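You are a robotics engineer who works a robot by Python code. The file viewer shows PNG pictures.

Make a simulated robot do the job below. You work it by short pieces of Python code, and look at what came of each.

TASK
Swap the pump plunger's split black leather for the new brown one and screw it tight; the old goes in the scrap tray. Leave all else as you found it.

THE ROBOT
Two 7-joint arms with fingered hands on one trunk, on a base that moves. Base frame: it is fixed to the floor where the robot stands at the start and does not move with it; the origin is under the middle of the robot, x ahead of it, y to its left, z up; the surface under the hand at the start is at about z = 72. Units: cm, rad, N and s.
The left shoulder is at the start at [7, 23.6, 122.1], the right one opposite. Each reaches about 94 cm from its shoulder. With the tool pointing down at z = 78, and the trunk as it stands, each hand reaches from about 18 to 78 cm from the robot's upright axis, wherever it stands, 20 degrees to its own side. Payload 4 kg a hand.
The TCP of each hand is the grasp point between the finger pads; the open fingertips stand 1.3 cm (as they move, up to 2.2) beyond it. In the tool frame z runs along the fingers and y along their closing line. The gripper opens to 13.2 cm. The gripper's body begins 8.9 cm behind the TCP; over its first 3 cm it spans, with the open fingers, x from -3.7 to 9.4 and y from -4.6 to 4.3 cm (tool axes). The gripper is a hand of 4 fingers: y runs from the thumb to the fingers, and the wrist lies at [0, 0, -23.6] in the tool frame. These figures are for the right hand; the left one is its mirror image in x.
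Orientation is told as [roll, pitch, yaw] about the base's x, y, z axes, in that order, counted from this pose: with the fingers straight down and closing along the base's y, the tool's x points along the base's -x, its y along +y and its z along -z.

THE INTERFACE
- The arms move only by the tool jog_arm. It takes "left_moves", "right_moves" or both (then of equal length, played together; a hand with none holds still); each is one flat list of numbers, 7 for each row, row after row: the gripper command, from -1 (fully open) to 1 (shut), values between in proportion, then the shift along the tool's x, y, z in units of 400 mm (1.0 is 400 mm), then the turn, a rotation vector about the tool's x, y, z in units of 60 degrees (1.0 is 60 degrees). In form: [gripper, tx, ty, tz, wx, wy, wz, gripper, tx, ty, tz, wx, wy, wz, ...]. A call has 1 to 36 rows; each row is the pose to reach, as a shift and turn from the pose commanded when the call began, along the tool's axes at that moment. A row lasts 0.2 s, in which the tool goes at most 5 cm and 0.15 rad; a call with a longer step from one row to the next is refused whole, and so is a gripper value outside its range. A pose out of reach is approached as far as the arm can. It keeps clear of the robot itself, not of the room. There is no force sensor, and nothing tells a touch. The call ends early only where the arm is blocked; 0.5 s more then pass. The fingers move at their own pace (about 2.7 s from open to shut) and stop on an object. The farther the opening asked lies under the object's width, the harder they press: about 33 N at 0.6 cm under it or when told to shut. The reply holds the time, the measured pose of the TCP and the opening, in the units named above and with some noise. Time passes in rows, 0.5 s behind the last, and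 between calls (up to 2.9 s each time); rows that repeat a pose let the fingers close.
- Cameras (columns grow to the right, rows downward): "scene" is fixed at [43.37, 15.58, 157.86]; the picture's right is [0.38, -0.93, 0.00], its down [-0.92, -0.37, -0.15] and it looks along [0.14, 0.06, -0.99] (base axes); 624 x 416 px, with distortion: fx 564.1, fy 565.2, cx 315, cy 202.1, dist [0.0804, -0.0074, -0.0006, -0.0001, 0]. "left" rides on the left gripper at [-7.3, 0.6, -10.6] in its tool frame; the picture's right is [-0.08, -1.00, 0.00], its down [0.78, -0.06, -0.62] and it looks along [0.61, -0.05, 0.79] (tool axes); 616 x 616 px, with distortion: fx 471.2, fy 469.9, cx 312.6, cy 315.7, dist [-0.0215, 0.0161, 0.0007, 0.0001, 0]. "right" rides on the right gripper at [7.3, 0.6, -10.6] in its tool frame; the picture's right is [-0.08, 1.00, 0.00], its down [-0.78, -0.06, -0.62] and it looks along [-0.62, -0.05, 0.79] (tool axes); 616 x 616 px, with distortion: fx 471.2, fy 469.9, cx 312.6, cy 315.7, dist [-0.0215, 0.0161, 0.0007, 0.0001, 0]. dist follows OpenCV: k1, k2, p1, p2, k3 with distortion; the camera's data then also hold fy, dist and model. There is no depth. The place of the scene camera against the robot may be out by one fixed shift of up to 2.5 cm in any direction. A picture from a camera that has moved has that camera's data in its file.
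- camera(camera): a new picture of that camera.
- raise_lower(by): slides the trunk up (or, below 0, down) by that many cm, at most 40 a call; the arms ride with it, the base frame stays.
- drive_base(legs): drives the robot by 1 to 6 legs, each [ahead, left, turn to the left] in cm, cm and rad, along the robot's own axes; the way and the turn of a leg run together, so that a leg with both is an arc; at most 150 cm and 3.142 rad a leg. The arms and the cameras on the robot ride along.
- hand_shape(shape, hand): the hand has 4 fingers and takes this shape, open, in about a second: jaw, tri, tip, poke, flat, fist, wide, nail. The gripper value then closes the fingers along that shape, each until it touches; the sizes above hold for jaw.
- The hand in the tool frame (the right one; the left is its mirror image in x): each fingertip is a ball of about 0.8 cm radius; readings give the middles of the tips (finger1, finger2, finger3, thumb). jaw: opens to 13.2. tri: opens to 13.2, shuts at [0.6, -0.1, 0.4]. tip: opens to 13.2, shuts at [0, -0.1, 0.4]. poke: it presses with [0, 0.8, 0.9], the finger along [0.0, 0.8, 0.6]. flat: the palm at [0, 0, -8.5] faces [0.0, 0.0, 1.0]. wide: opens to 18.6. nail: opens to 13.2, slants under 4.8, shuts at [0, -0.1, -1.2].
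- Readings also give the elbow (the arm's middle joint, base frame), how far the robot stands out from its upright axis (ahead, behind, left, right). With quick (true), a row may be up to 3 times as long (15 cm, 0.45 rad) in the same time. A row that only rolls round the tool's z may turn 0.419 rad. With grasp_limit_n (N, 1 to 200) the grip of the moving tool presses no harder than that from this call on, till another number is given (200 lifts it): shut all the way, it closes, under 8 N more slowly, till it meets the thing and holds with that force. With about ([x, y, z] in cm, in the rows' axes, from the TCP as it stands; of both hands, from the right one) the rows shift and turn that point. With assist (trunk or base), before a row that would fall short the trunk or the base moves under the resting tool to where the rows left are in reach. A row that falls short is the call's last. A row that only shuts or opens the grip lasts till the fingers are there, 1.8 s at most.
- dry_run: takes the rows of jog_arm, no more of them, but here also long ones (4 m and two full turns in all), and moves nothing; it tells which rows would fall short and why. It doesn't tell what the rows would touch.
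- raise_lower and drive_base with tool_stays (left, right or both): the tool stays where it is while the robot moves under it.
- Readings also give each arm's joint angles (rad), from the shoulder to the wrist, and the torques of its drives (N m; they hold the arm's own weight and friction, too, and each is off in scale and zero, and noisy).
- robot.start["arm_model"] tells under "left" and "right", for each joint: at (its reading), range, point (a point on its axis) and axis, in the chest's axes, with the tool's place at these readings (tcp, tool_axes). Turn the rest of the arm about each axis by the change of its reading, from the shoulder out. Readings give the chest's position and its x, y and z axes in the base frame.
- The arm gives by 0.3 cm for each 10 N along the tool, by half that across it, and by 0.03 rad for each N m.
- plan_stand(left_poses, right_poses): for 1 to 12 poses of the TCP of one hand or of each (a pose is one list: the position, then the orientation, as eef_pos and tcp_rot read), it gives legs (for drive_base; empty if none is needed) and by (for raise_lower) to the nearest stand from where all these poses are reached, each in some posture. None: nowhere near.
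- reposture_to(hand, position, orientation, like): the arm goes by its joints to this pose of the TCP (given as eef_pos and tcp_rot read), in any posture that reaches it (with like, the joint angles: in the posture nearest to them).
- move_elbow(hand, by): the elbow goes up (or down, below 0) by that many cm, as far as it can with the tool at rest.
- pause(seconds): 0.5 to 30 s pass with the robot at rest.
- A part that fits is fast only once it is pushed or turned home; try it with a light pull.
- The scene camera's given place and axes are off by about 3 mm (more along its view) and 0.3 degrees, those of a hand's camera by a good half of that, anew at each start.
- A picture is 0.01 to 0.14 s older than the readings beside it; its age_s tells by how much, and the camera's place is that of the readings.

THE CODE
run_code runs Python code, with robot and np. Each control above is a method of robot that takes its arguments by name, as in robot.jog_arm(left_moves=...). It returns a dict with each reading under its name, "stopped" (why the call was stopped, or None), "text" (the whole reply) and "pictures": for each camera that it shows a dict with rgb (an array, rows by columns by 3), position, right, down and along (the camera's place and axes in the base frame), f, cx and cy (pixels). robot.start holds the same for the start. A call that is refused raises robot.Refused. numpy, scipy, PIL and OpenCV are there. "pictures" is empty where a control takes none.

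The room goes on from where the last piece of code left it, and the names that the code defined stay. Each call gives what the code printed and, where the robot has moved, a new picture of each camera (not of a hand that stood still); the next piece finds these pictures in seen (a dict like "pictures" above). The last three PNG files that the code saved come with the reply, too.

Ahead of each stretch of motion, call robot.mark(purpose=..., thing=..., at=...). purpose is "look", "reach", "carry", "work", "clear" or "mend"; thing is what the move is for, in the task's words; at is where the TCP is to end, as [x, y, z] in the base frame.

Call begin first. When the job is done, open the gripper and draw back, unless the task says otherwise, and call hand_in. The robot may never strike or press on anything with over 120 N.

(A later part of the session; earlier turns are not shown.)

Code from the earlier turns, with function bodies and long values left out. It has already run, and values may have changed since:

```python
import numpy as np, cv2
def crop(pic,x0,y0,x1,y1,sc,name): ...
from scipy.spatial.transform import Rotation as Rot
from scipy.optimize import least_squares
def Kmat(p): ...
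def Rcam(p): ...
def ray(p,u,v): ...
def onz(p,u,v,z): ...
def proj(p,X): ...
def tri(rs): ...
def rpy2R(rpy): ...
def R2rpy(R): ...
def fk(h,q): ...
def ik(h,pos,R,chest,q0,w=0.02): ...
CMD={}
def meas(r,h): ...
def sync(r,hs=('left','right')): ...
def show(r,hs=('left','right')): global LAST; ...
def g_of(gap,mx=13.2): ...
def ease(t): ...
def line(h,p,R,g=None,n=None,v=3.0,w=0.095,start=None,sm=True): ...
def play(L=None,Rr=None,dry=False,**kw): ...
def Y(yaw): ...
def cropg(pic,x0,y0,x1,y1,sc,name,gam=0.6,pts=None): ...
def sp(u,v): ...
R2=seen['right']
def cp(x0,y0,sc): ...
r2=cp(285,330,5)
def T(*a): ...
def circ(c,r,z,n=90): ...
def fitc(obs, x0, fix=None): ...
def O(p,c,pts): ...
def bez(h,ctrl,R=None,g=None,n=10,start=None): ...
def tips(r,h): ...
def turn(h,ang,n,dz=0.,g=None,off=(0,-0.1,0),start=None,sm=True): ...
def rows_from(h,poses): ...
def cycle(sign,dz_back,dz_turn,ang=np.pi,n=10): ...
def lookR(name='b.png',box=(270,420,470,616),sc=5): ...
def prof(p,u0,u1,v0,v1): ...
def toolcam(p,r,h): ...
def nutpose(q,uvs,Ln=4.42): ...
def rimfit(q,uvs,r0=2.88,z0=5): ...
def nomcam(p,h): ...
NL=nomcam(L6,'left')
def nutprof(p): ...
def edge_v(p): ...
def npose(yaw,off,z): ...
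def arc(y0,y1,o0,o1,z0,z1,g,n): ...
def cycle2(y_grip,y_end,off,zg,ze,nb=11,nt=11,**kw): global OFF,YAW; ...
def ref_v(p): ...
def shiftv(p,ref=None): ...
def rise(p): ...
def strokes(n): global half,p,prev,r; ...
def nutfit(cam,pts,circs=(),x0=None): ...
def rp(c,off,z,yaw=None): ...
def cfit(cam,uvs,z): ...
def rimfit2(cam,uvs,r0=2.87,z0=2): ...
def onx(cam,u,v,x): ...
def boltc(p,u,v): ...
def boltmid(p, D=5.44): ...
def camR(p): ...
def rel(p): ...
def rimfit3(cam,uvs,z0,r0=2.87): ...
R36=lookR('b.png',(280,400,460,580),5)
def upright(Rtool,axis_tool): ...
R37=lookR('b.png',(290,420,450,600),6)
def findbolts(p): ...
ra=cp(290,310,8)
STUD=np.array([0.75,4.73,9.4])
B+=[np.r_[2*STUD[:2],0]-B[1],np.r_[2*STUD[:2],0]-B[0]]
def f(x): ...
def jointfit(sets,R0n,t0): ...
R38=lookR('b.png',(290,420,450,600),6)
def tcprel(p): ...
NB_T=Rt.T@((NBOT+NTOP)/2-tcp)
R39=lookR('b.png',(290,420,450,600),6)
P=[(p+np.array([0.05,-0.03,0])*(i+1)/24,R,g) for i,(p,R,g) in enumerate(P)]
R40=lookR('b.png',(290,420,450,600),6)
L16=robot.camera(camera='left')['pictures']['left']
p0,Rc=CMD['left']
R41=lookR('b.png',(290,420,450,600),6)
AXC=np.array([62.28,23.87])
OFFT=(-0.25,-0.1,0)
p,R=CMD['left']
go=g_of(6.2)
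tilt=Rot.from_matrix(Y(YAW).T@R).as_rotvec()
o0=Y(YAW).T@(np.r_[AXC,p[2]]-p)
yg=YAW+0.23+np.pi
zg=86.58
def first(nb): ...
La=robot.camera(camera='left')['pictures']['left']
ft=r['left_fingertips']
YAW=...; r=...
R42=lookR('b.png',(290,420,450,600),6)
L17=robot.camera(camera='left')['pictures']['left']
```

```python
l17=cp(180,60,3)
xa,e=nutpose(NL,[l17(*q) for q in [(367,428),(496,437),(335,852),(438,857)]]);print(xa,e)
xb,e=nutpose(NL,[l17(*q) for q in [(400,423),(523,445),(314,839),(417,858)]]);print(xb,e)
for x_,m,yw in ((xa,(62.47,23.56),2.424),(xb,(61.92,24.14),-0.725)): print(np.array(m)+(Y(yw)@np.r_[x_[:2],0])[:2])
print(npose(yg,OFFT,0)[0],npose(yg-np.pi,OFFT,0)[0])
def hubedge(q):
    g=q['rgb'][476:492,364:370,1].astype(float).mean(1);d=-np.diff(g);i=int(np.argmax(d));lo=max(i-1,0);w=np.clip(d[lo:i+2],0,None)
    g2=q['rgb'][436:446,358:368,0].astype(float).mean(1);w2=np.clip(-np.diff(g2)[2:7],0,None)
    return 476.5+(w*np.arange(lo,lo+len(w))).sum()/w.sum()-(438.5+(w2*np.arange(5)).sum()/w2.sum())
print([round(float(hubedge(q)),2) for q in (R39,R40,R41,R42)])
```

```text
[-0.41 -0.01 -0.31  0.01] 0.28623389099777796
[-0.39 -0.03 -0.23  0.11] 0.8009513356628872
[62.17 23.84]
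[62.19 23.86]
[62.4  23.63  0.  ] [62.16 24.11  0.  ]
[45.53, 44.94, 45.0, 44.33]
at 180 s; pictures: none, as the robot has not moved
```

```python
AXC=np.array([62.24,23.87]);OFFT=(-0.1,-0.06,0)
YE=YAW;lead=0.11;gapz=0.34
def tighten(lead,ang=np.pi,nt=10):
    global gapz,r
    zg=86.17+gapz
    r=cycle2(YAW+lead+np.pi,YAW+lead+np.pi-ang,OFFT,zg,zg-0.075*ang/np.pi-0.04,nb=10,nt=nt);gapz-=0.075*ang/np.pi
    q=lookR('b.png',(290,420,450,600),6);ft=r['left_fingertips'];print('hub',round(float(hubedge(q)),2),ft)
    Lq=robot.camera(camera='left')['pictures']['left'];cropg(Lq,180,60,460,380,3,'a.png',gam=0.5)
    return q,Lq,ft
q,Lq,ft=tighten(-0.11)
if abs(ft[0][1]-ft[2][1])<0.3 and abs(r['left_joint torques'][6]+0.08)<0.2 and not r['stopped']:
    q,Lq,ft=tighten(0.)
```

```text
t 188.4 stopped None base [18.42, 12.67, 0.001] chest [18.6, 13.1, 122.54]
left [62.29, 24.19, 86.42] [0.0, -0.002, -0.831] gap 0.31 q [1.986, 0.37, -2.251, 2.059, -0.937, 0.108, -2.381] tau [18.67, -1.33, 4.92, -1.24, -0.47, 0.26, -0.13]
hub 43.26 [[-2.33, 0.76, 0.56], [0.0, 0.87, 0.63], [2.31, 1.0, 0.53], [0.02, -1.17, 0.36]]
t 197.5 stopped None base [18.41, 12.67, 0.001] chest [18.61, 13.08, 122.57]
left [62.14, 23.98, 86.35] [-0.002, 0.0, -0.833] gap 0.55 q [1.979, 0.37, -2.248, 2.056, -0.944, 0.108, -2.386] tau [19.62, -0.82, 5.29, -1.36, -0.75, 0.28, -0.08]
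hub 42.36 [[-2.28, 0.9, 0.54], [0.03, 1.05, 0.51], [2.31, 1.0, 0.53], [-0.07, -1.17, 0.24]]
at 197 s; pictures: scene, left, b.png, a.png
```

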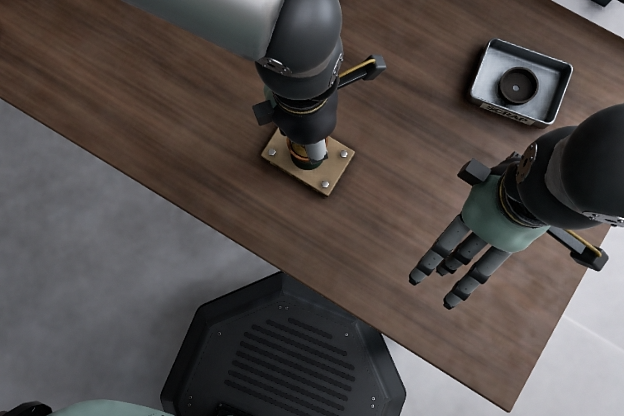

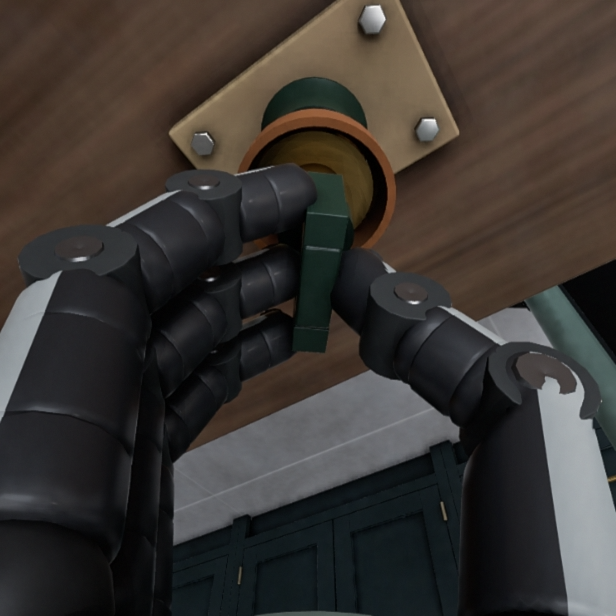

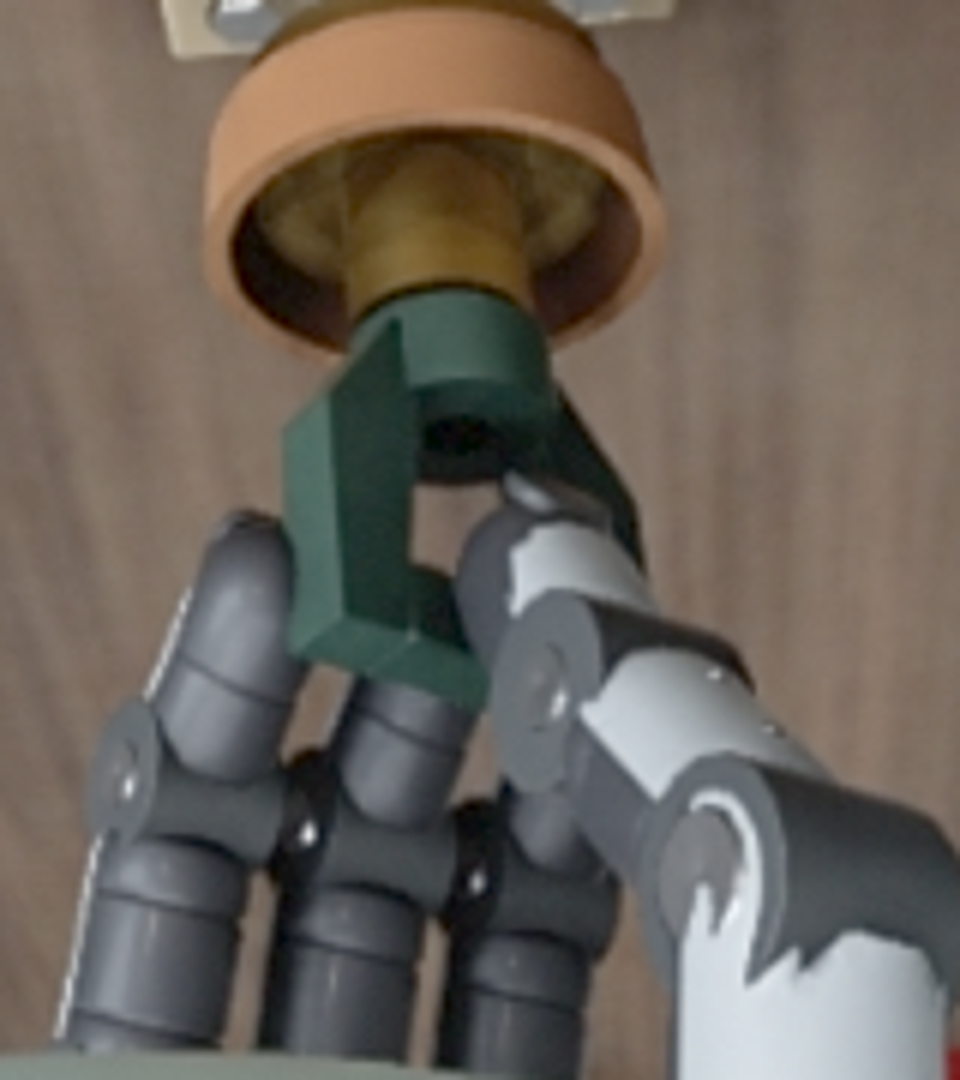

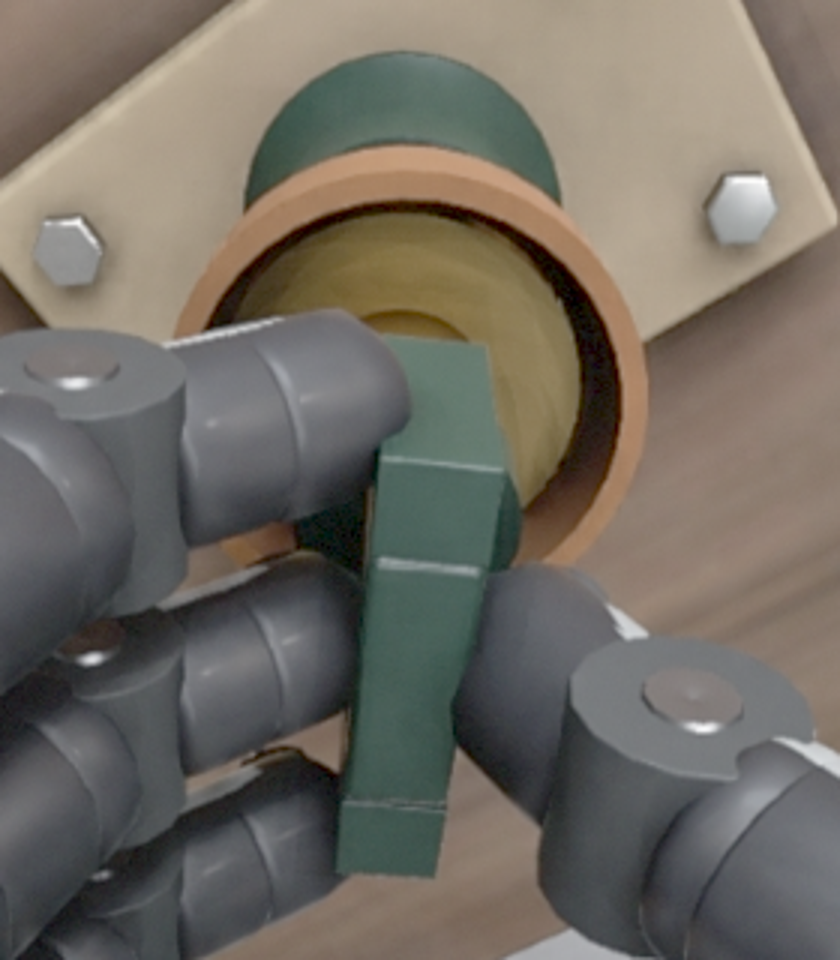

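```python
OFFT=(-0.17,-0.06,0)
q,Lq,ft=tighten(-0.02)
print(q['rgb'][462:480,362:368,1].mean(1).round())
```

```text
t 206.9 stopped None base [18.42, 12.67, 0.001] chest [18.72, 12.89, 122.58]
left [62.16, 23.96, 86.08] [-0.003, -0.001, -0.849] gap 0.69 q [1.979, 0.367, -2.255, 2.058, -0.937, 0.105, -2.398] tau [18.95, -0.49, 5.62, 0.02, -0.31, 0.65, -0.08]
hub 41.58 [[-2.28, 0.9, 0.54], [0.03, 1.05, 0.51], [2.25, 0.93, 0.52], [0.02, -1.16, 0.25]]
[39. 38. 39. 36. 19. 24. 36. 40. 42. 43. 44. 45. 45. 47. 47. 47. 47. 47.]
at 207 s; pictures: scene, b.png, a.png
```

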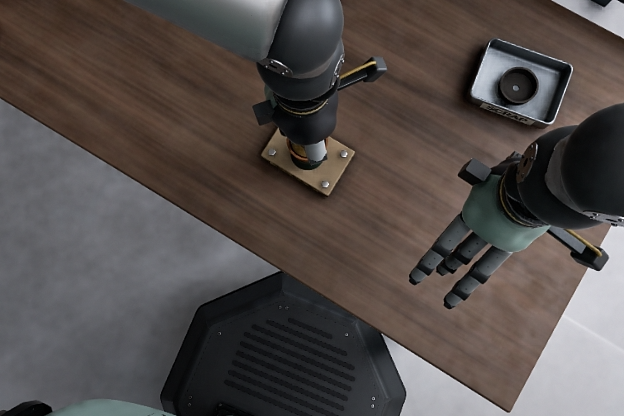

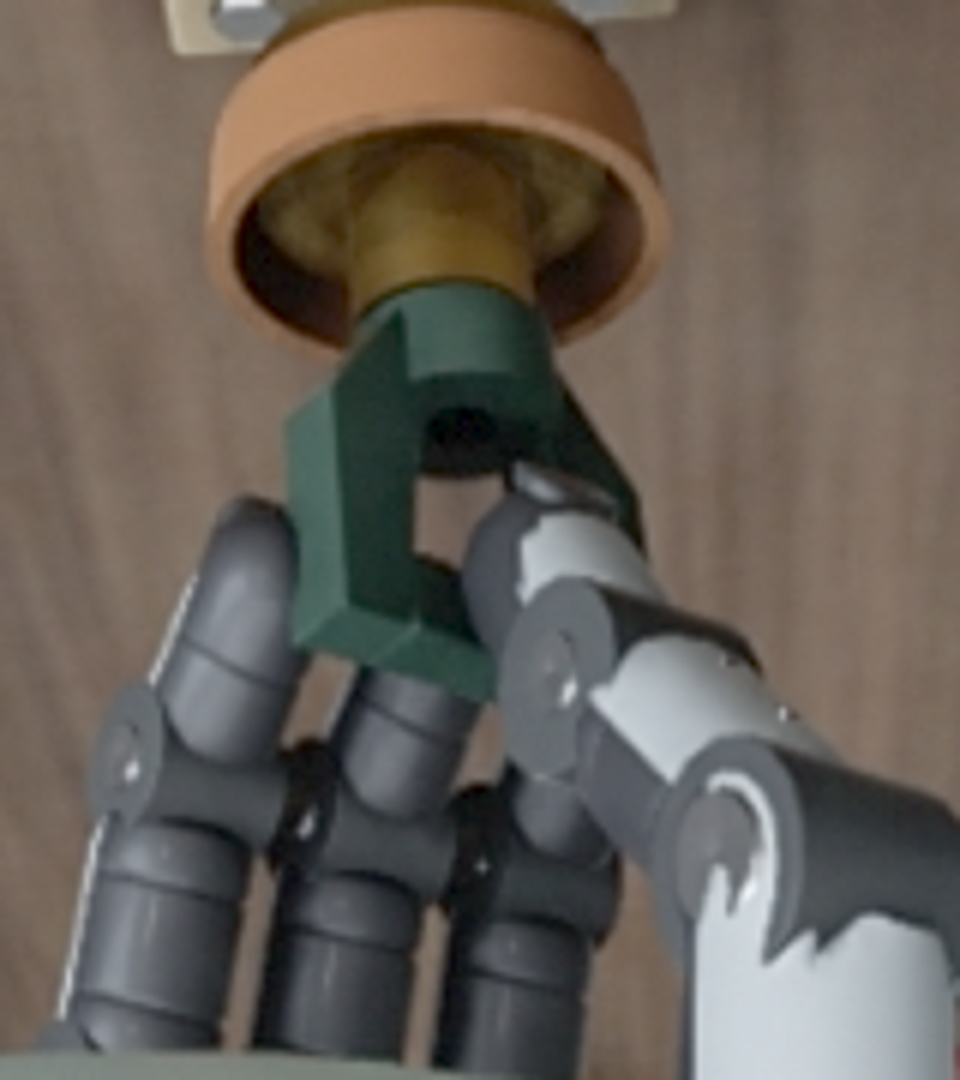

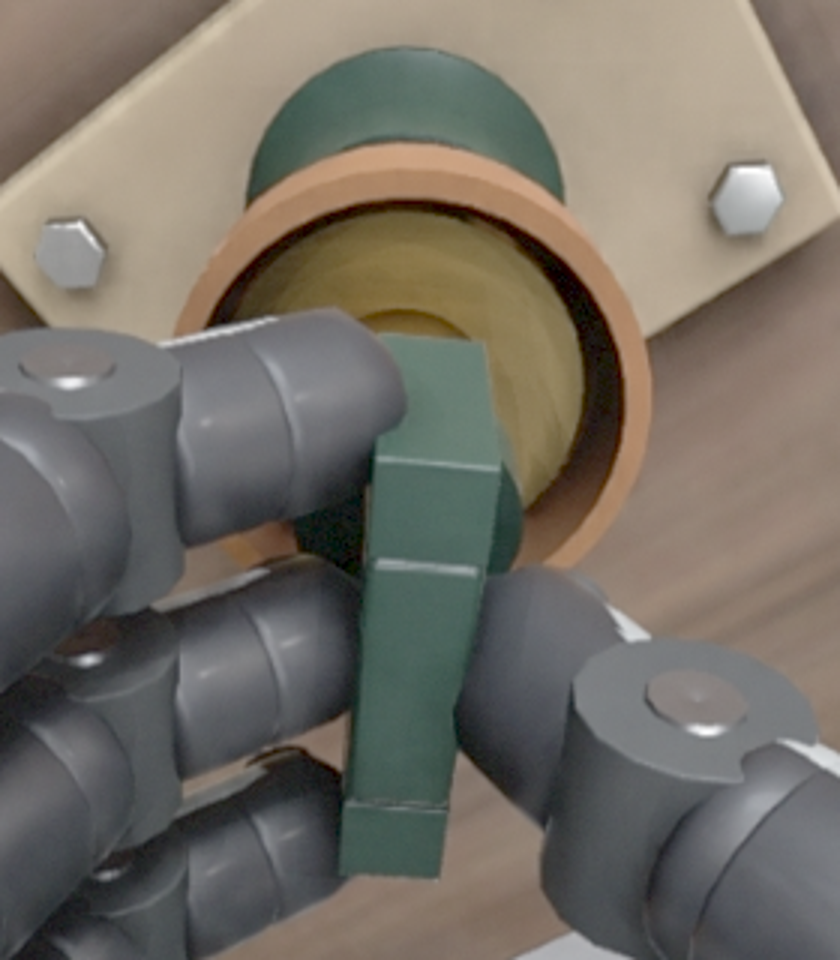

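```python
OFFT=(-0.25,-0.06,0)
zg=86.17+gapz;yg=YAW-0.02+np.pi
r=cycle2(yg,yg-1.5,OFFT,zg,zg-0.05,nb=10,nt=7);gapz-=0.036
def state(r):
    ft=r['left_fingertips'];lag=(r['left_tcp_rot'][2]-YAW+np.pi)%(2*np.pi)-np.pi
    print('  yaw cmd %.3f lag %.3f tau7 %.2f'%(YAW,lag,r['left_joint torques'][6]),ft,r['left_finger_gap'])
    return r['left_joint torques'][6],ft
t7,ft=state(r)
def more(d,n=4):
    global YAW,r
    z=CMD['left'][0][2]
    r=play(arc(YAW,YAW-d,OFFT,OFFT,z,z-0.075*d/np.pi,1.0,n));YAW-=d
    return state(r)
for k in range(3):
    if abs(t7+0.08)>0.15 or ft[0][1]>1.15 or r['stopped']: break
    t7,ft=more(0.55)
q=lookR('b.png',(290,420,450,600),6);print('hub',hubedge(q),q['rgb'][462:480,362:368,1].mean(1).round())
Lq=robot.camera(camera='left')['pictures']['left'];cropg(Lq,180,60,460,380,3,'a.png',gam=0.5)
```

```text
t 215.4 stopped None base [18.41, 12.67, 0.001] chest [18.7, 13.07, 122.67]
left [62.13, 23.77, 86.14] [0.004, 0.005, 0.77] gap 0.52 q [1.847, 0.436, -2.082, 2.035, -1.11, 0.058, -0.826] tau [19.51, -0.72, 5.66, -0.39, -0.5, 0.55, -0.05]
  yaw cmd 0.773 lag -0.003 tau7 -0.05 [[-2.27, 0.98, 0.47], [0.03, 1.05, 0.51], [2.25, 0.93, 0.52], [0.03, -1.08, 0.25]] 0.52
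t 216.6 stopped None base [18.42, 12.67, 0.001] chest [18.6, 13.01, 122.32]
left [62.09, 23.91, 86.2] [0.0, 0.008, 0.224] gap 0.52 q [1.897, 0.414, -2.142, 2.047, -1.052, 0.08, -1.351] tau [19.99, -1.05, 5.96, -1.0, -0.72, 0.4, -0.15]
  yaw cmd 0.223 lag 0.001 tau7 -0.15 [[-2.27, 0.98, 0.47], [0.03, 1.05, 0.51], [2.25, 0.93, 0.52], [0.03, -1.08, 0.25]] 0.52
t 217.8 stopped None base [18.41, 12.67, 0.001] chest [18.6, 12.93, 122.38]
left [62.06, 23.97, 86.09] [-0.004, 0.004, -0.331] gap 0.52 q [1.943, 0.394, -2.199, 2.054, -0.995, 0.098, -1.895] tau [19.62, -0.02, 5.16, -1.54, -1.01, -0.18, -0.07]
  yaw cmd -0.327 lag -0.004 tau7 -0.07 [[-2.27, 0.98, 0.47], [0.03, 1.05, 0.51], [2.25, 0.93, 0.52], [0.03, -1.08, 0.25]] 0.52
t 219.0 stopped None base [18.42, 12.67, 0.001] chest [18.53, 13.03, 122.5]
left [62.04, 24.07, 86.17] [0.0, 0.004, -0.88] gap 0.52 q [1.979, 0.365, -2.257, 2.058, -0.937, 0.105, -2.429] tau [20.4, 0.19, 5.1, -1.71, -0.9, -0.19, -0.1]
  yaw cmd -0.877 lag -0.003 tau7 -0.10 [[-2.27, 0.98, 0.47], [0.03, 1.05, 0.51], [2.25, 0.93, 0.52], [0.03, -1.08, 0.25]] 0.52
hub 40.78877005347596 [42. 41. 40. 40. 32. 33. 37. 40. 42. 44. 45. 45. 47. 47. 47. 48. 48. 48.]
at 219 s; pictures: scene, b.png, a.png
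```

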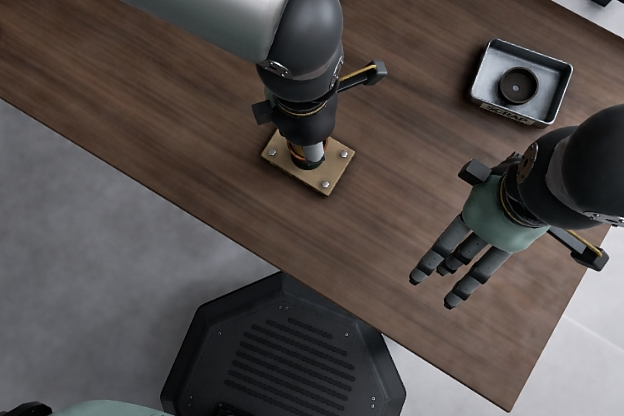

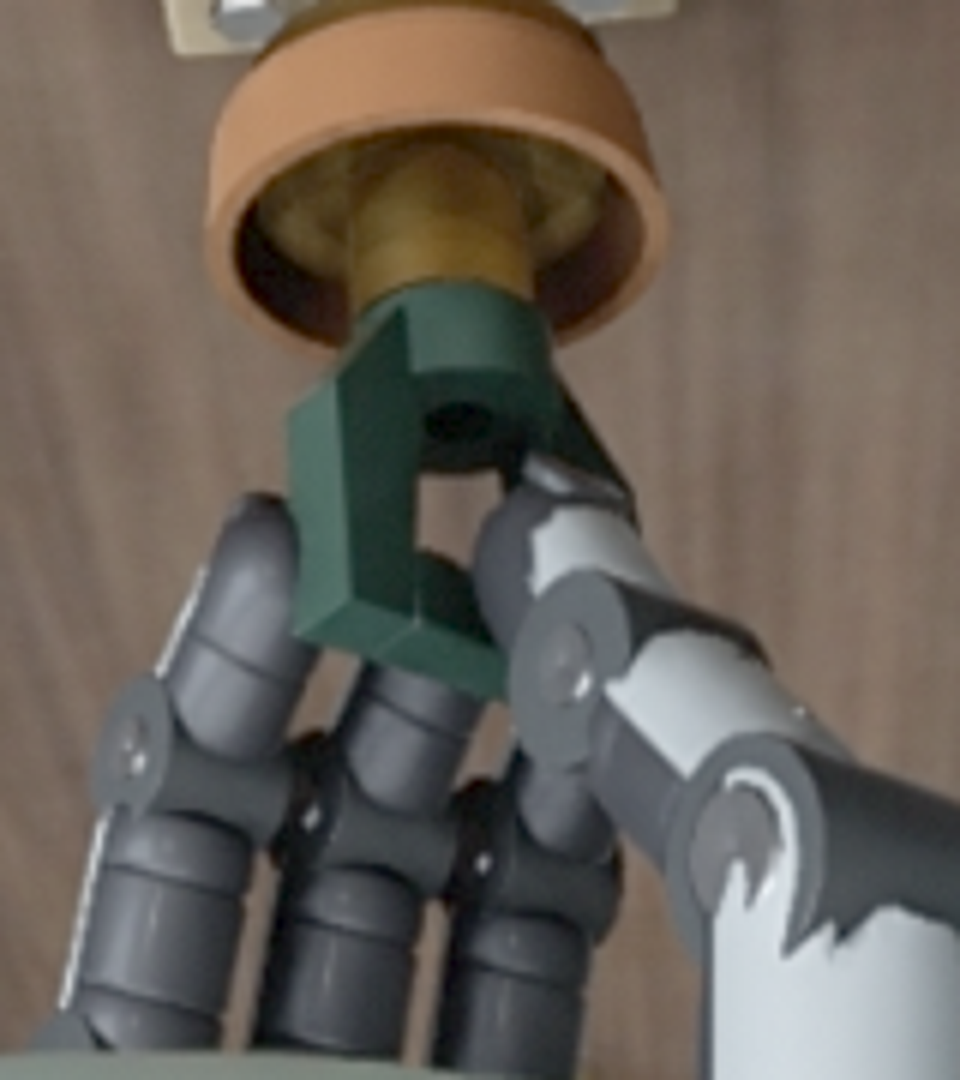

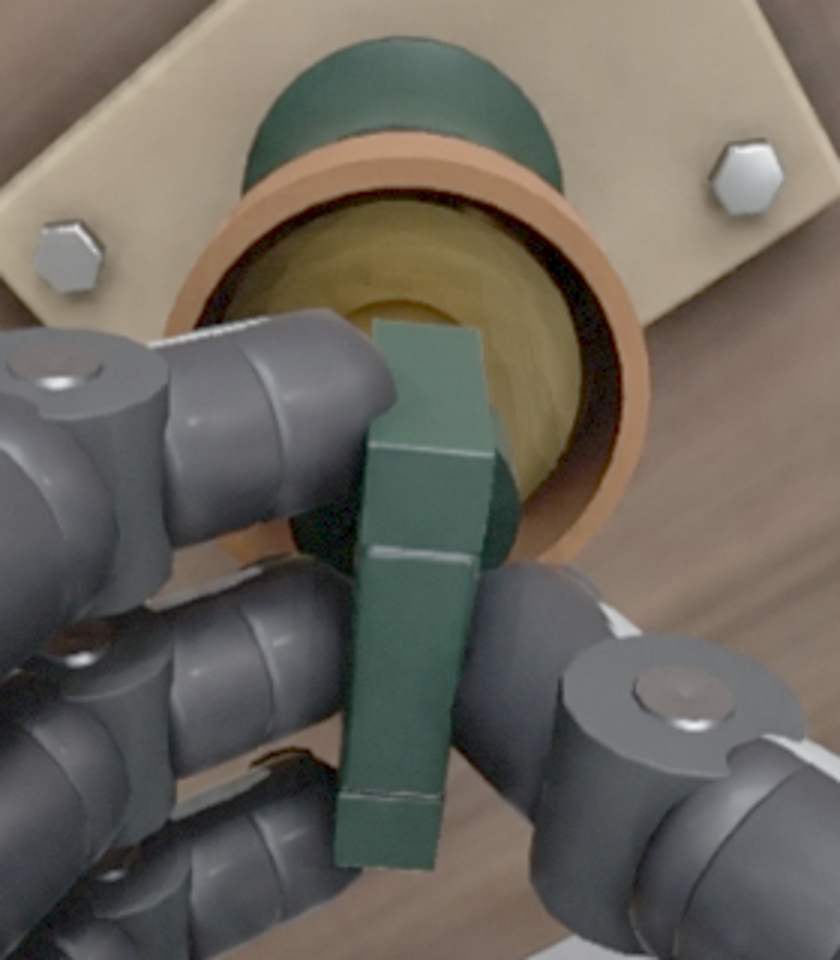

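```python
OFFT=(-0.3,-0.06,0)
zg=86.17;yg=YAW+np.pi
r=cycle2(yg,yg-0.6,OFFT,zg,zg-0.02,nb=10,nt=4)
t7,ft=state(r)
for k in range(7):
    if abs(t7+0.08)>0.15 or ft[0][1]>1.2 or r['stopped']: break
    t7,ft=more(0.35,3)
q=lookR('b.png',(290,420,450,600),6);print('hub',hubedge(q),q['rgb'][462:480,362:368,1].mean(1).round())
Lq=robot.camera(camera='left')['pictures']['left'];cropg(Lq,180,60,460,380,3,'a.png',gam=0.5)
```

```text
t 227.2 stopped None base [18.42, 12.67, 0.001] chest [18.64, 12.99, 122.66]
left [62.29, 23.46, 86.02] [0.008, 0.003, 1.662] gap 0.58 q [1.784, 0.457, -2.009, 2.019, -1.178, 0.031, 0.045] tau [20.79, -0.94, 7.27, -0.5, -0.98, 0.01, -0.06]
  yaw cmd 1.665 lag -0.003 tau7 -0.06 [[-2.32, 0.89, 0.49], [0.03, 1.05, 0.51], [2.25, 0.93, 0.52], [0.03, -1.08, 0.25]] 0.58
t 228.2 stopped None base [18.41, 12.67, 0.001] chest [18.63, 12.95, 122.66]
left [62.12, 23.5, 85.9] [0.0, 0.002, 1.314] gap 0.58 q [1.803, 0.452, -2.032, 2.032, -1.157, 0.028, -0.291] tau [21.25, 0.14, 6.93, -0.67, -0.75, -0.02, -0.14]
  yaw cmd 1.315 lag -0.001 tau7 -0.14 [[-2.32, 0.89, 0.49], [0.03, 1.05, 0.51], [2.25, 0.93, 0.52], [0.03, -1.08, 0.25]] 0.58
t 229.0 stopped None base [18.42, 12.67, 0.001] chest [18.69, 12.94, 122.57]
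left [62.01, 23.67, 86.0] [-0.003, 0.005, 0.968] gap 0.58 q [1.834, 0.442, -2.07, 2.04, -1.121, 0.04, -0.627] tau [21.46, -1.06, 7.01, -1.03, -0.69, 0.01, -0.07]
  yaw cmd 0.965 lag 0.003 tau7 -0.07 [[-2.32, 0.89, 0.49], [0.03, 1.05, 0.51], [2.38, 0.82, 0.49], [0.03, -1.08, 0.25]] 0.58
t 230.5 stopped None base [18.41, 12.67, 0.001] chest [18.71, 12.96, 122.77]
left [61.97, 23.71, 86.06] [-0.003, 0.006, 0.616] gap 0.55 q [1.861, 0.429, -2.11, 2.042, -1.08, 0.056, -0.972] tau [21.95, -0.45, 7.85, -0.63, -0.85, 0.33, -0.03]
  yaw cmd 0.615 lag 0.001 tau7 -0.03 [[-2.23, 0.83, 0.49], [0.03, 1.05, 0.51], [2.38, 0.82, 0.49], [0.03, -1.08, 0.25]] 0.55
t 231.4 stopped None base [18.41, 12.66, 0.001] chest [18.69, 12.97, 122.77]
left [62.03, 23.82, 85.99] [0.002, 0.005, 0.268] gap 0.57 q [1.88, 0.419, -2.135, 2.046, -1.059, 0.063, -1.312] tau [22.55, -0.19, 6.55, -2.13, -1.23, -0.47, -0.17]
  yaw cmd 0.265 lag 0.003 tau7 -0.17 [[-2.23, 0.83, 0.49], [0.03, 1.05, 0.51], [2.38, 0.82, 0.49], [0.03, -1.08, 0.25]] 0.57
t 232.4 stopped None base [18.42, 12.67, 0.001] chest [18.68, 12.95, 122.77]
left [61.99, 23.84, 86.0] [-0.006, 0.006, -0.087] gap 0.57 q [1.899, 0.415, -2.162, 2.051, -1.03, 0.068, -1.667] tau [22.4, 0.11, 6.88, -2.27, -1.01, -0.28, -0.09]
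  yaw cmd -0.085 lag -0.002 tau7 -0.09 [[-2.23, 0.83, 0.49], [0.03, 1.05, 0.51], [2.38, 0.82, 0.49], [0.03, -1.08, 0.25]] 0.57
t 233.3 stopped None base [18.42, 12.67, 0.001] chest [18.7, 13.02, 122.61]
left [61.97, 24.08, 86.01] [-0.006, 0.005, -0.436] gap 0.55 q [1.936, 0.396, -2.204, 2.054, -0.99, 0.089, -2.004] tau [22.85, -0.24, 6.64, -2.36, -0.89, -0.21, -0.13]
  yaw cmd -0.435 lag -0.001 tau7 -0.13 [[-2.3, 0.83, 0.42], [0.03, 1.05, 0.51], [2.25, 0.43, 0.4], [0.03, -1.08, 0.25]] 0.55
t 234.2 stopped None base [18.41, 12.67, 0.001] chest [18.73, 13.04, 122.59]
left [62.0, 24.16, 85.83] [-0.006, 0.001, -0.785] gap 0.54 q [1.967, 0.375, -2.25, 2.058, -0.942, 0.098, -2.344] tau [23.02, -0.45, 6.54, -3.16, -0.72, -0.48, -0.1]
  yaw cmd -0.785 lag 0.000 tau7 -0.10 [[-2.3, 0.83, 0.42], [0.03, 1.05, 0.51], [2.34, 0.43, 0.31], [0.03, -1.08, 0.25]] 0.54
hub 39.977995011123824 [40. 41. 41. 41. 37. 35. 38. 41. 42. 44. 44. 45. 46. 46. 47. 47. 47. 47.]
at 234 s; pictures: scene, left, b.png, a.png
```

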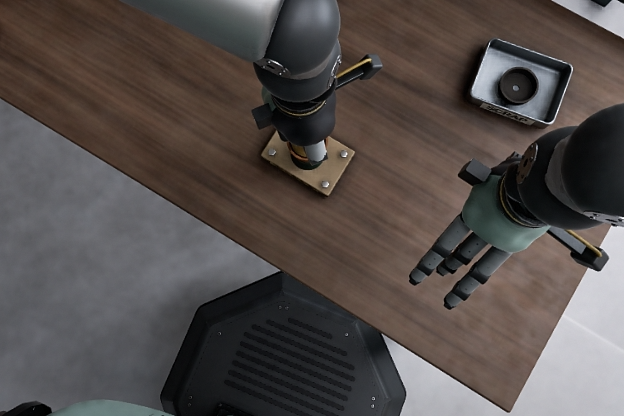

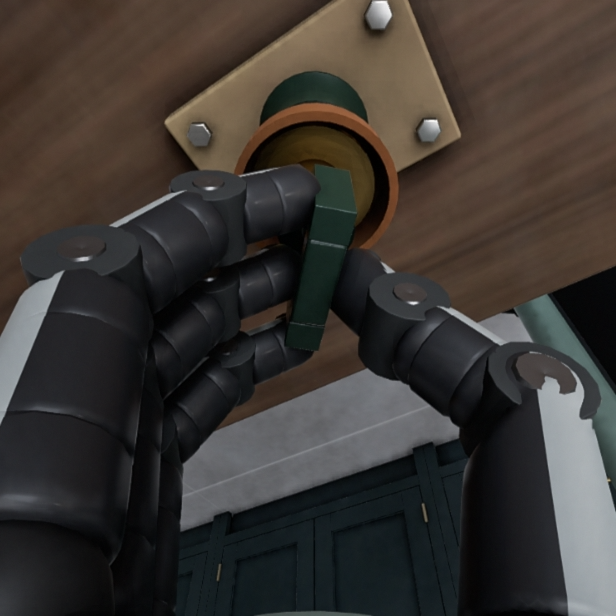

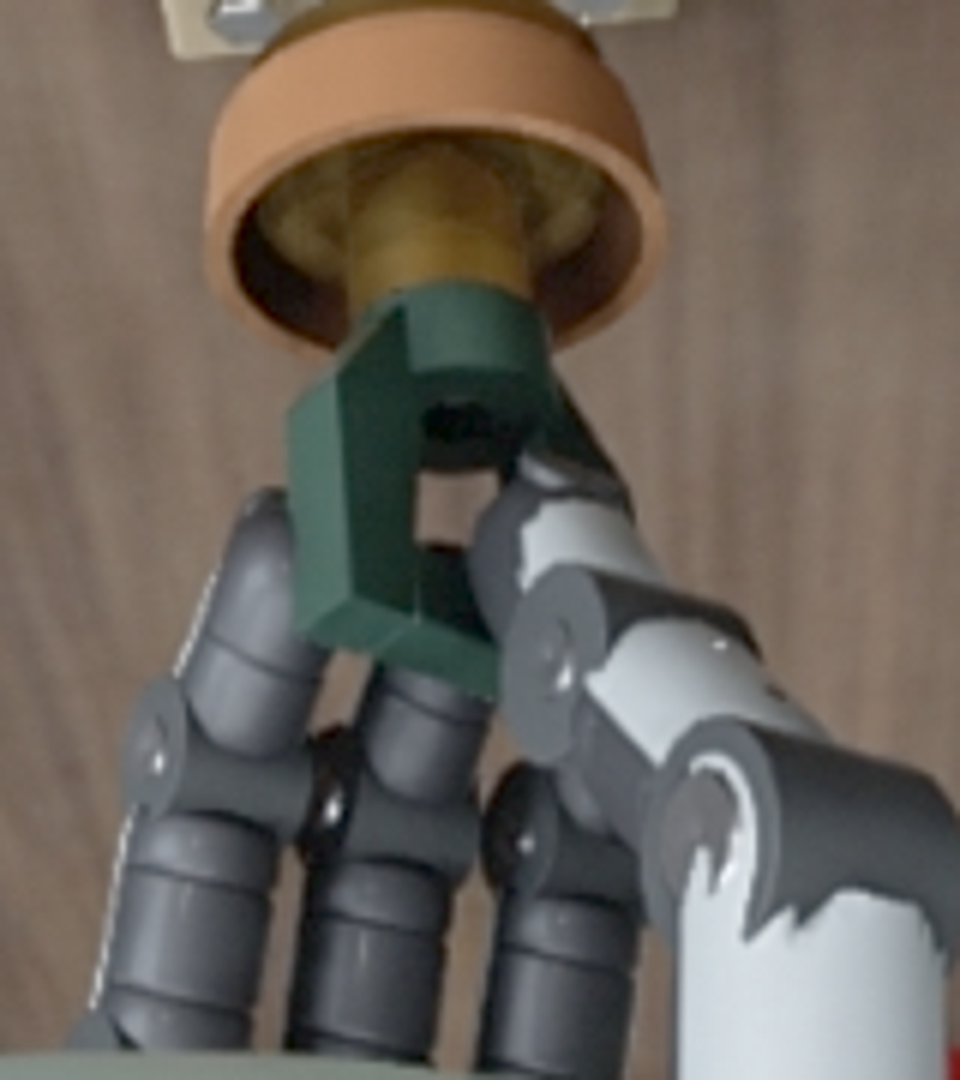

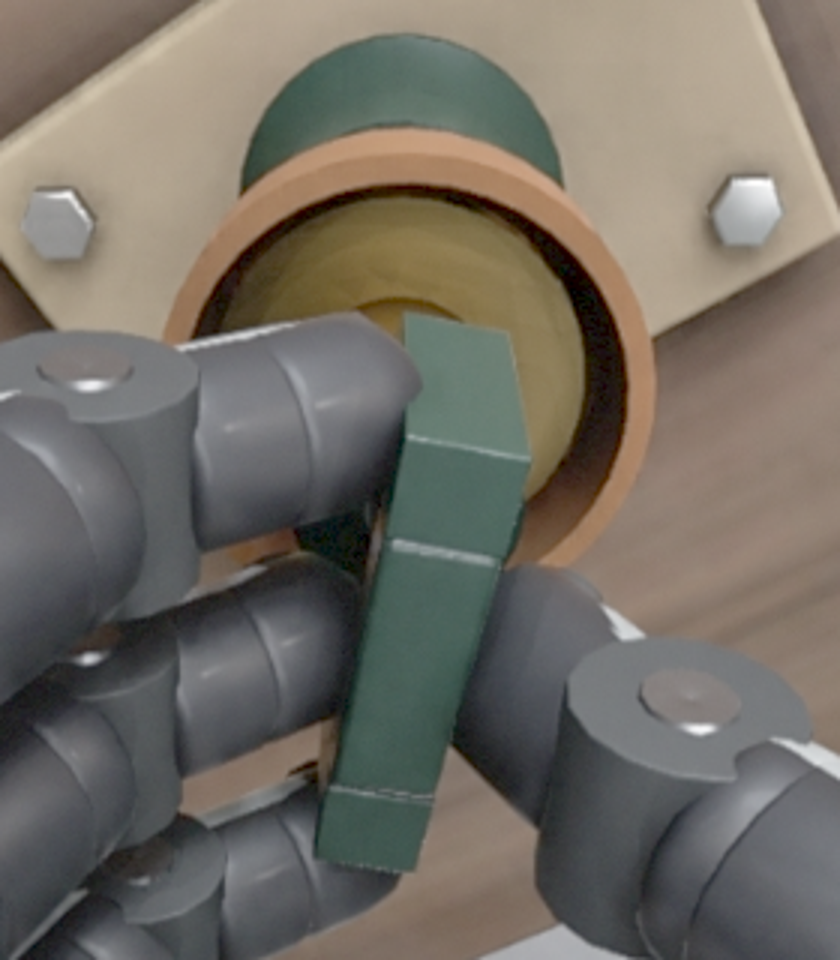

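```python
rc=cp(290,420,6)
def zfit(cam,uvs,rad,ax,z0):
    f=lambda z:[np.linalg.norm(onz(cam,*uv,z[0])[:2]-ax)-rad for uv in uvs]
    r_=least_squares(f,[z0]);return r_.x[0].round(3),np.round(r_.fun,2)
def reg(p,uvs):
    def f(x):
        c=dict(p);c['position']=x;return np.concatenate([proj(c,P)[0]-uv for P,uv in zip(B,uvs)])
    c=dict(p);c['position']=least_squares(f,p['position']-[61.5,19,73.6]).x;return c
C2=reg(R2,[r2(145,208),r2(496,172),r2(216,578),r2(521,549)])
C3=reg(q,[ra(224,316),ra(765,266),ra(325,901),ra(795,865)])
sh=shiftv(q,R37);print('shift',sh)
C3=reg(q,[np.array(u)+sh for u in [ra(224,316),ra(765,266),ra(325,901),ra(795,865)]])
print('start: hub top',zfit(C2,[r2(350,1000),r2(445,997),r2(350,920),r2(440,914)],1.22,STUD[:2],9.7),'rim',zfit(C2,[r2(385,690),r2(240,880),r2(540,865),r2(250,720)],2.87,STUD[:2],7.4),'hub bottom',zfit(C2,[r2(390,837)],1.22,STUD[:2],8.6))
print('now: hub top',zfit(C3,[rc(470,367),rc(455,473)],1.22,STUD[:2],9.7),'rim',zfit(C3,[rc(435,110),rc(270,330),rc(600,325),rc(290,140)],2.87,STUD[:2],7.4),'hub bottom',zfit(C3,[rc(450,281)],1.22,STUD[:2],8.6))
print(nutpose(NL,[l17(*u) for u in [(405,437),(530,459),(316,856),(415,872)]]))
```

```text
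shift [0.19 0.33]
start: hub top (np.float64(10.018), array([0.03, 0.01, 0.02, 0.02])) rim (np.float64(7.715), array([-0.06, -0.05,  0.  ,  0.03])) hub bottom (np.float64(8.94), array([0.]))
now: hub top (np.float64(10.026), array([-0.08, -0.07])) rim (np.float64(7.592), array([-0.13, -0.07, -0.06,  0.03])) hub bottom (np.float64(8.928), array([0.]))
(array([-0.37, -0.05, -0.44,  0.12]), np.float64(0.5113344654600951))
at 234 s; pictures: none, as the robot has not moved
```

```python
OFFT=(-0.25,-0.06,0)
zg=86.15;yg=YAW-0.12+np.pi
r=cycle2(yg,yg-0.45,OFFT,zg,zg-0.13,nb=10,nt=4)
t7,ft=state(r)
for k in range(7):
    if abs(t7+0.08)>0.15 or ft[0][1]>1.2 or r['stopped']: break
    t7,ft=more(0.35,3)
q=lookR('b.png',(290,420,450,600),6);print('hub',hubedge(q))
Lq=robot.camera(camera='left')['pictures']['left'];cropg(Lq,180,60,460,380,3,'a.png',gam=0.5)
```

```text
t 242.5 stopped None base [18.42, 12.67, 0.001] chest [18.65, 12.93, 122.25]
left [62.23, 23.65, 86.18] [0.005, 0.005, 1.787] gap 0.6 q [1.784, 0.468, -1.993, 2.025, -1.19, 0.033, 0.166] tau [18.74, -0.44, 5.06, -1.5, -1.15, -0.48, -0.1]
  yaw cmd 1.786 lag 0.001 tau7 -0.10 [[-2.26, 0.96, 0.57], [0.03, 1.05, 0.51], [2.25, 0.72, 0.54], [-0.06, -1.2, 0.21]] 0.6
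t 243.5 stopped None base [18.42, 12.67, 0.001] chest [18.64, 12.92, 122.29]
left [62.22, 23.62, 86.13] [0.003, 0.0, 1.43] gap 0.6 q [1.815, 0.452, -2.033, 2.032, -1.157, 0.044, -0.173] tau [18.92, -0.63, 5.1, -1.03, -1.16, -0.25, -0.17]
  yaw cmd 1.436 lag -0.006 tau7 -0.17 [[-2.26, 0.96, 0.57], [0.03, 1.05, 0.51], [2.25, 0.72, 0.54], [-0.06, -1.2, 0.21]] 0.6
t 244.7 stopped None base [18.41, 12.67, 0.001] chest [18.64, 12.91, 122.29]
left [62.08, 23.55, 86.11] [-0.002, 0.004, 1.085] gap 0.6 q [1.833, 0.449, -2.056, 2.04, -1.133, 0.047, -0.513] tau [18.91, -0.84, 5.47, -1.87, -1.25, -0.3, -0.19]
  yaw cmd 1.086 lag -0.001 tau7 -0.19 [[-2.26, 0.96, 0.57], [0.03, 1.05, 0.51], [2.25, 0.72, 0.54], [-0.06, -1.2, 0.21]] 0.6
t 245.7 stopped None base [18.41, 12.67, 0.001] chest [18.62, 12.92, 122.28]
left [62.11, 23.7, 86.14] [0.002, 0.004, 0.742] gap 0.6 q [1.862, 0.433, -2.094, 2.042, -1.098, 0.063, -0.848] tau [18.82, -0.23, 5.22, -1.75, -1.08, -0.47, -0.22]
  yaw cmd 0.736 lag 0.006 tau7 -0.22 [[-2.26, 0.96, 0.57], [0.03, 1.05, 0.51], [2.25, 0.72, 0.54], [-0.06, -1.2, 0.21]] 0.6
t 246.7 stopped None base [18.42, 12.67, 0.001] chest [18.64, 12.92, 122.29]
left [61.96, 23.86, 86.2] [0.005, 0.006, 0.398] gap 0.63 q [1.88, 0.424, -2.119, 2.044, -1.077, 0.073, -1.187] tau [19.25, -1.04, 5.09, -1.62, -0.94, -0.24, -0.42]
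  yaw cmd 0.386 lag 0.012 tau7 -0.42 [[-2.31, 0.98, 0.44], [0.0, 0.92, 0.5], [2.32, 0.68, 0.49], [0.07, -1.17, 0.36]] 0.63
hub 39.5627222521552
at 247 s; pictures: scene, left, b.png, a.png
```

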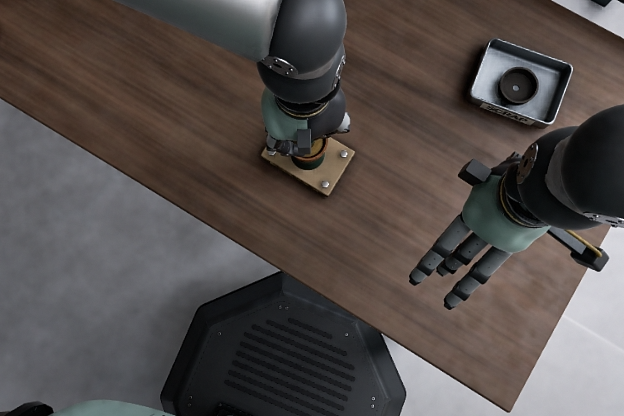

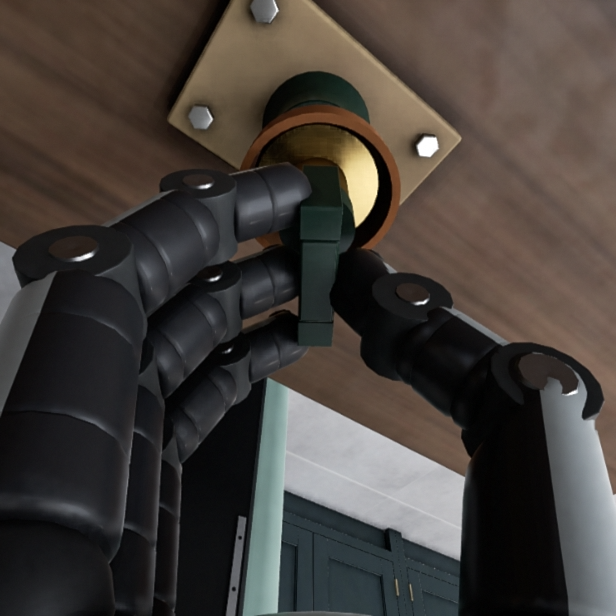

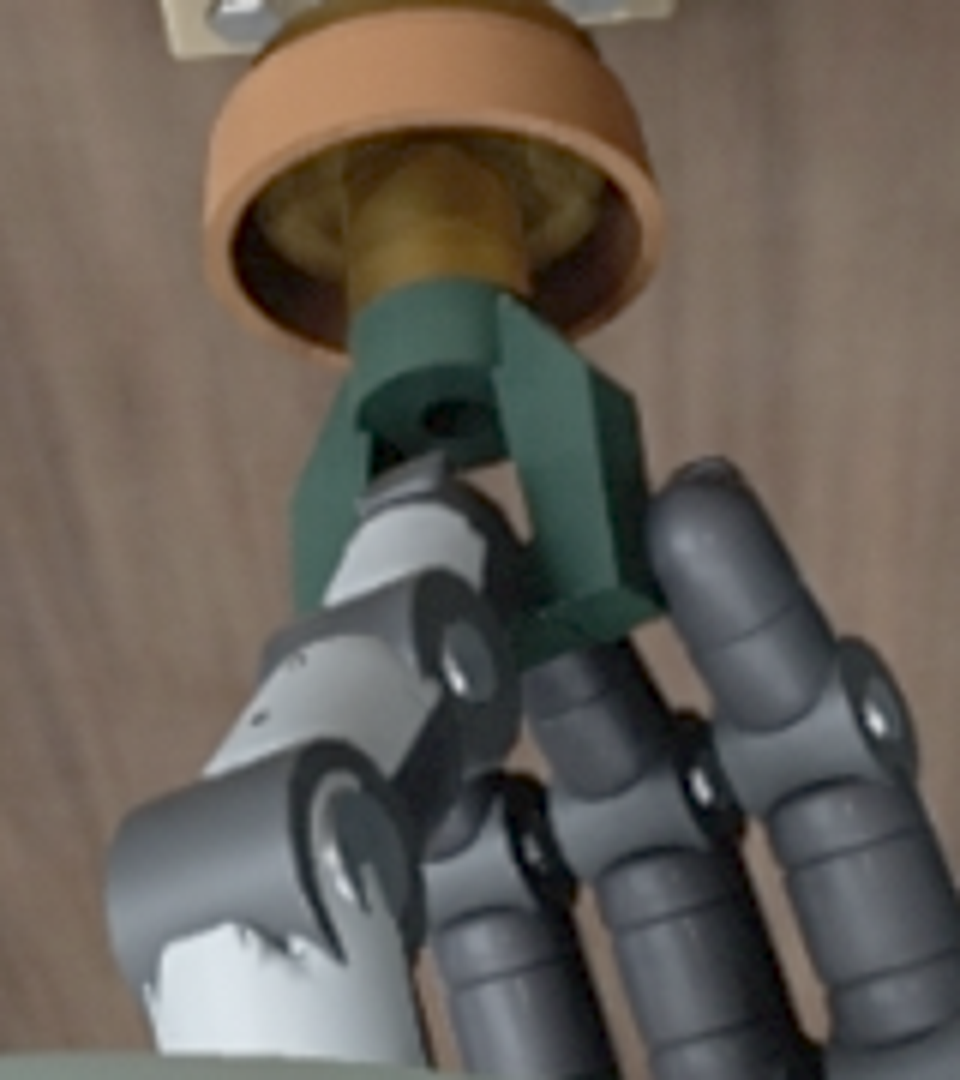

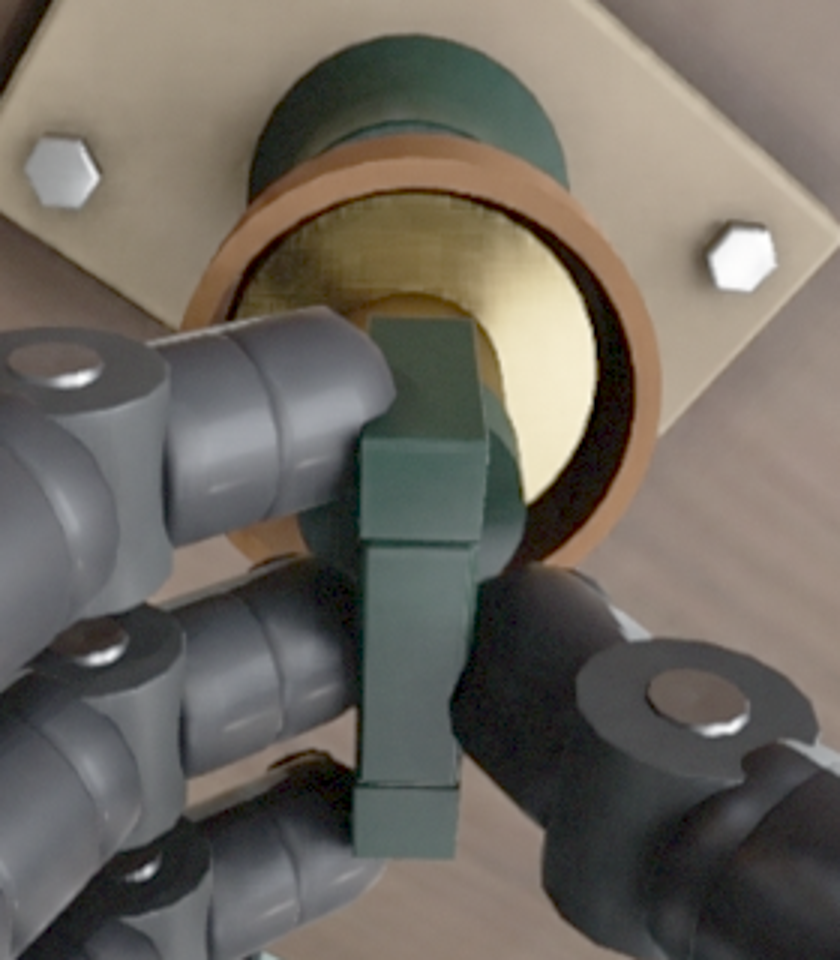

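```python
t7,ft=more(0.22,3)
Lq=robot.camera(camera='left')['pictures']['left'];cropg(Lq,180,60,460,380,3,'a.png',gam=0.5)
q=lookR('b.png',(290,420,450,600),6);Q1=q
```

```text
t 247.6 stopped None base [18.41, 12.67, 0.001] chest [18.53, 12.92, 122.47]
left [62.06, 23.86, 86.13] [0.001, 0.002, 0.177] gap 0.66 q [1.902, 0.412, -2.152, 2.051, -1.044, 0.073, -1.396] tau [19.4, -0.19, 4.84, -1.74, -0.96, -0.49, -0.52]
  yaw cmd 0.166 lag 0.011 tau7 -0.52 [[-2.3, 1.11, 0.47], [0.0, 0.92, 0.5], [2.29, 0.6, 0.45], [0.07, -1.17, 0.36]] 0.66
at 248 s; pictures: scene, left, a.png, b.png
```

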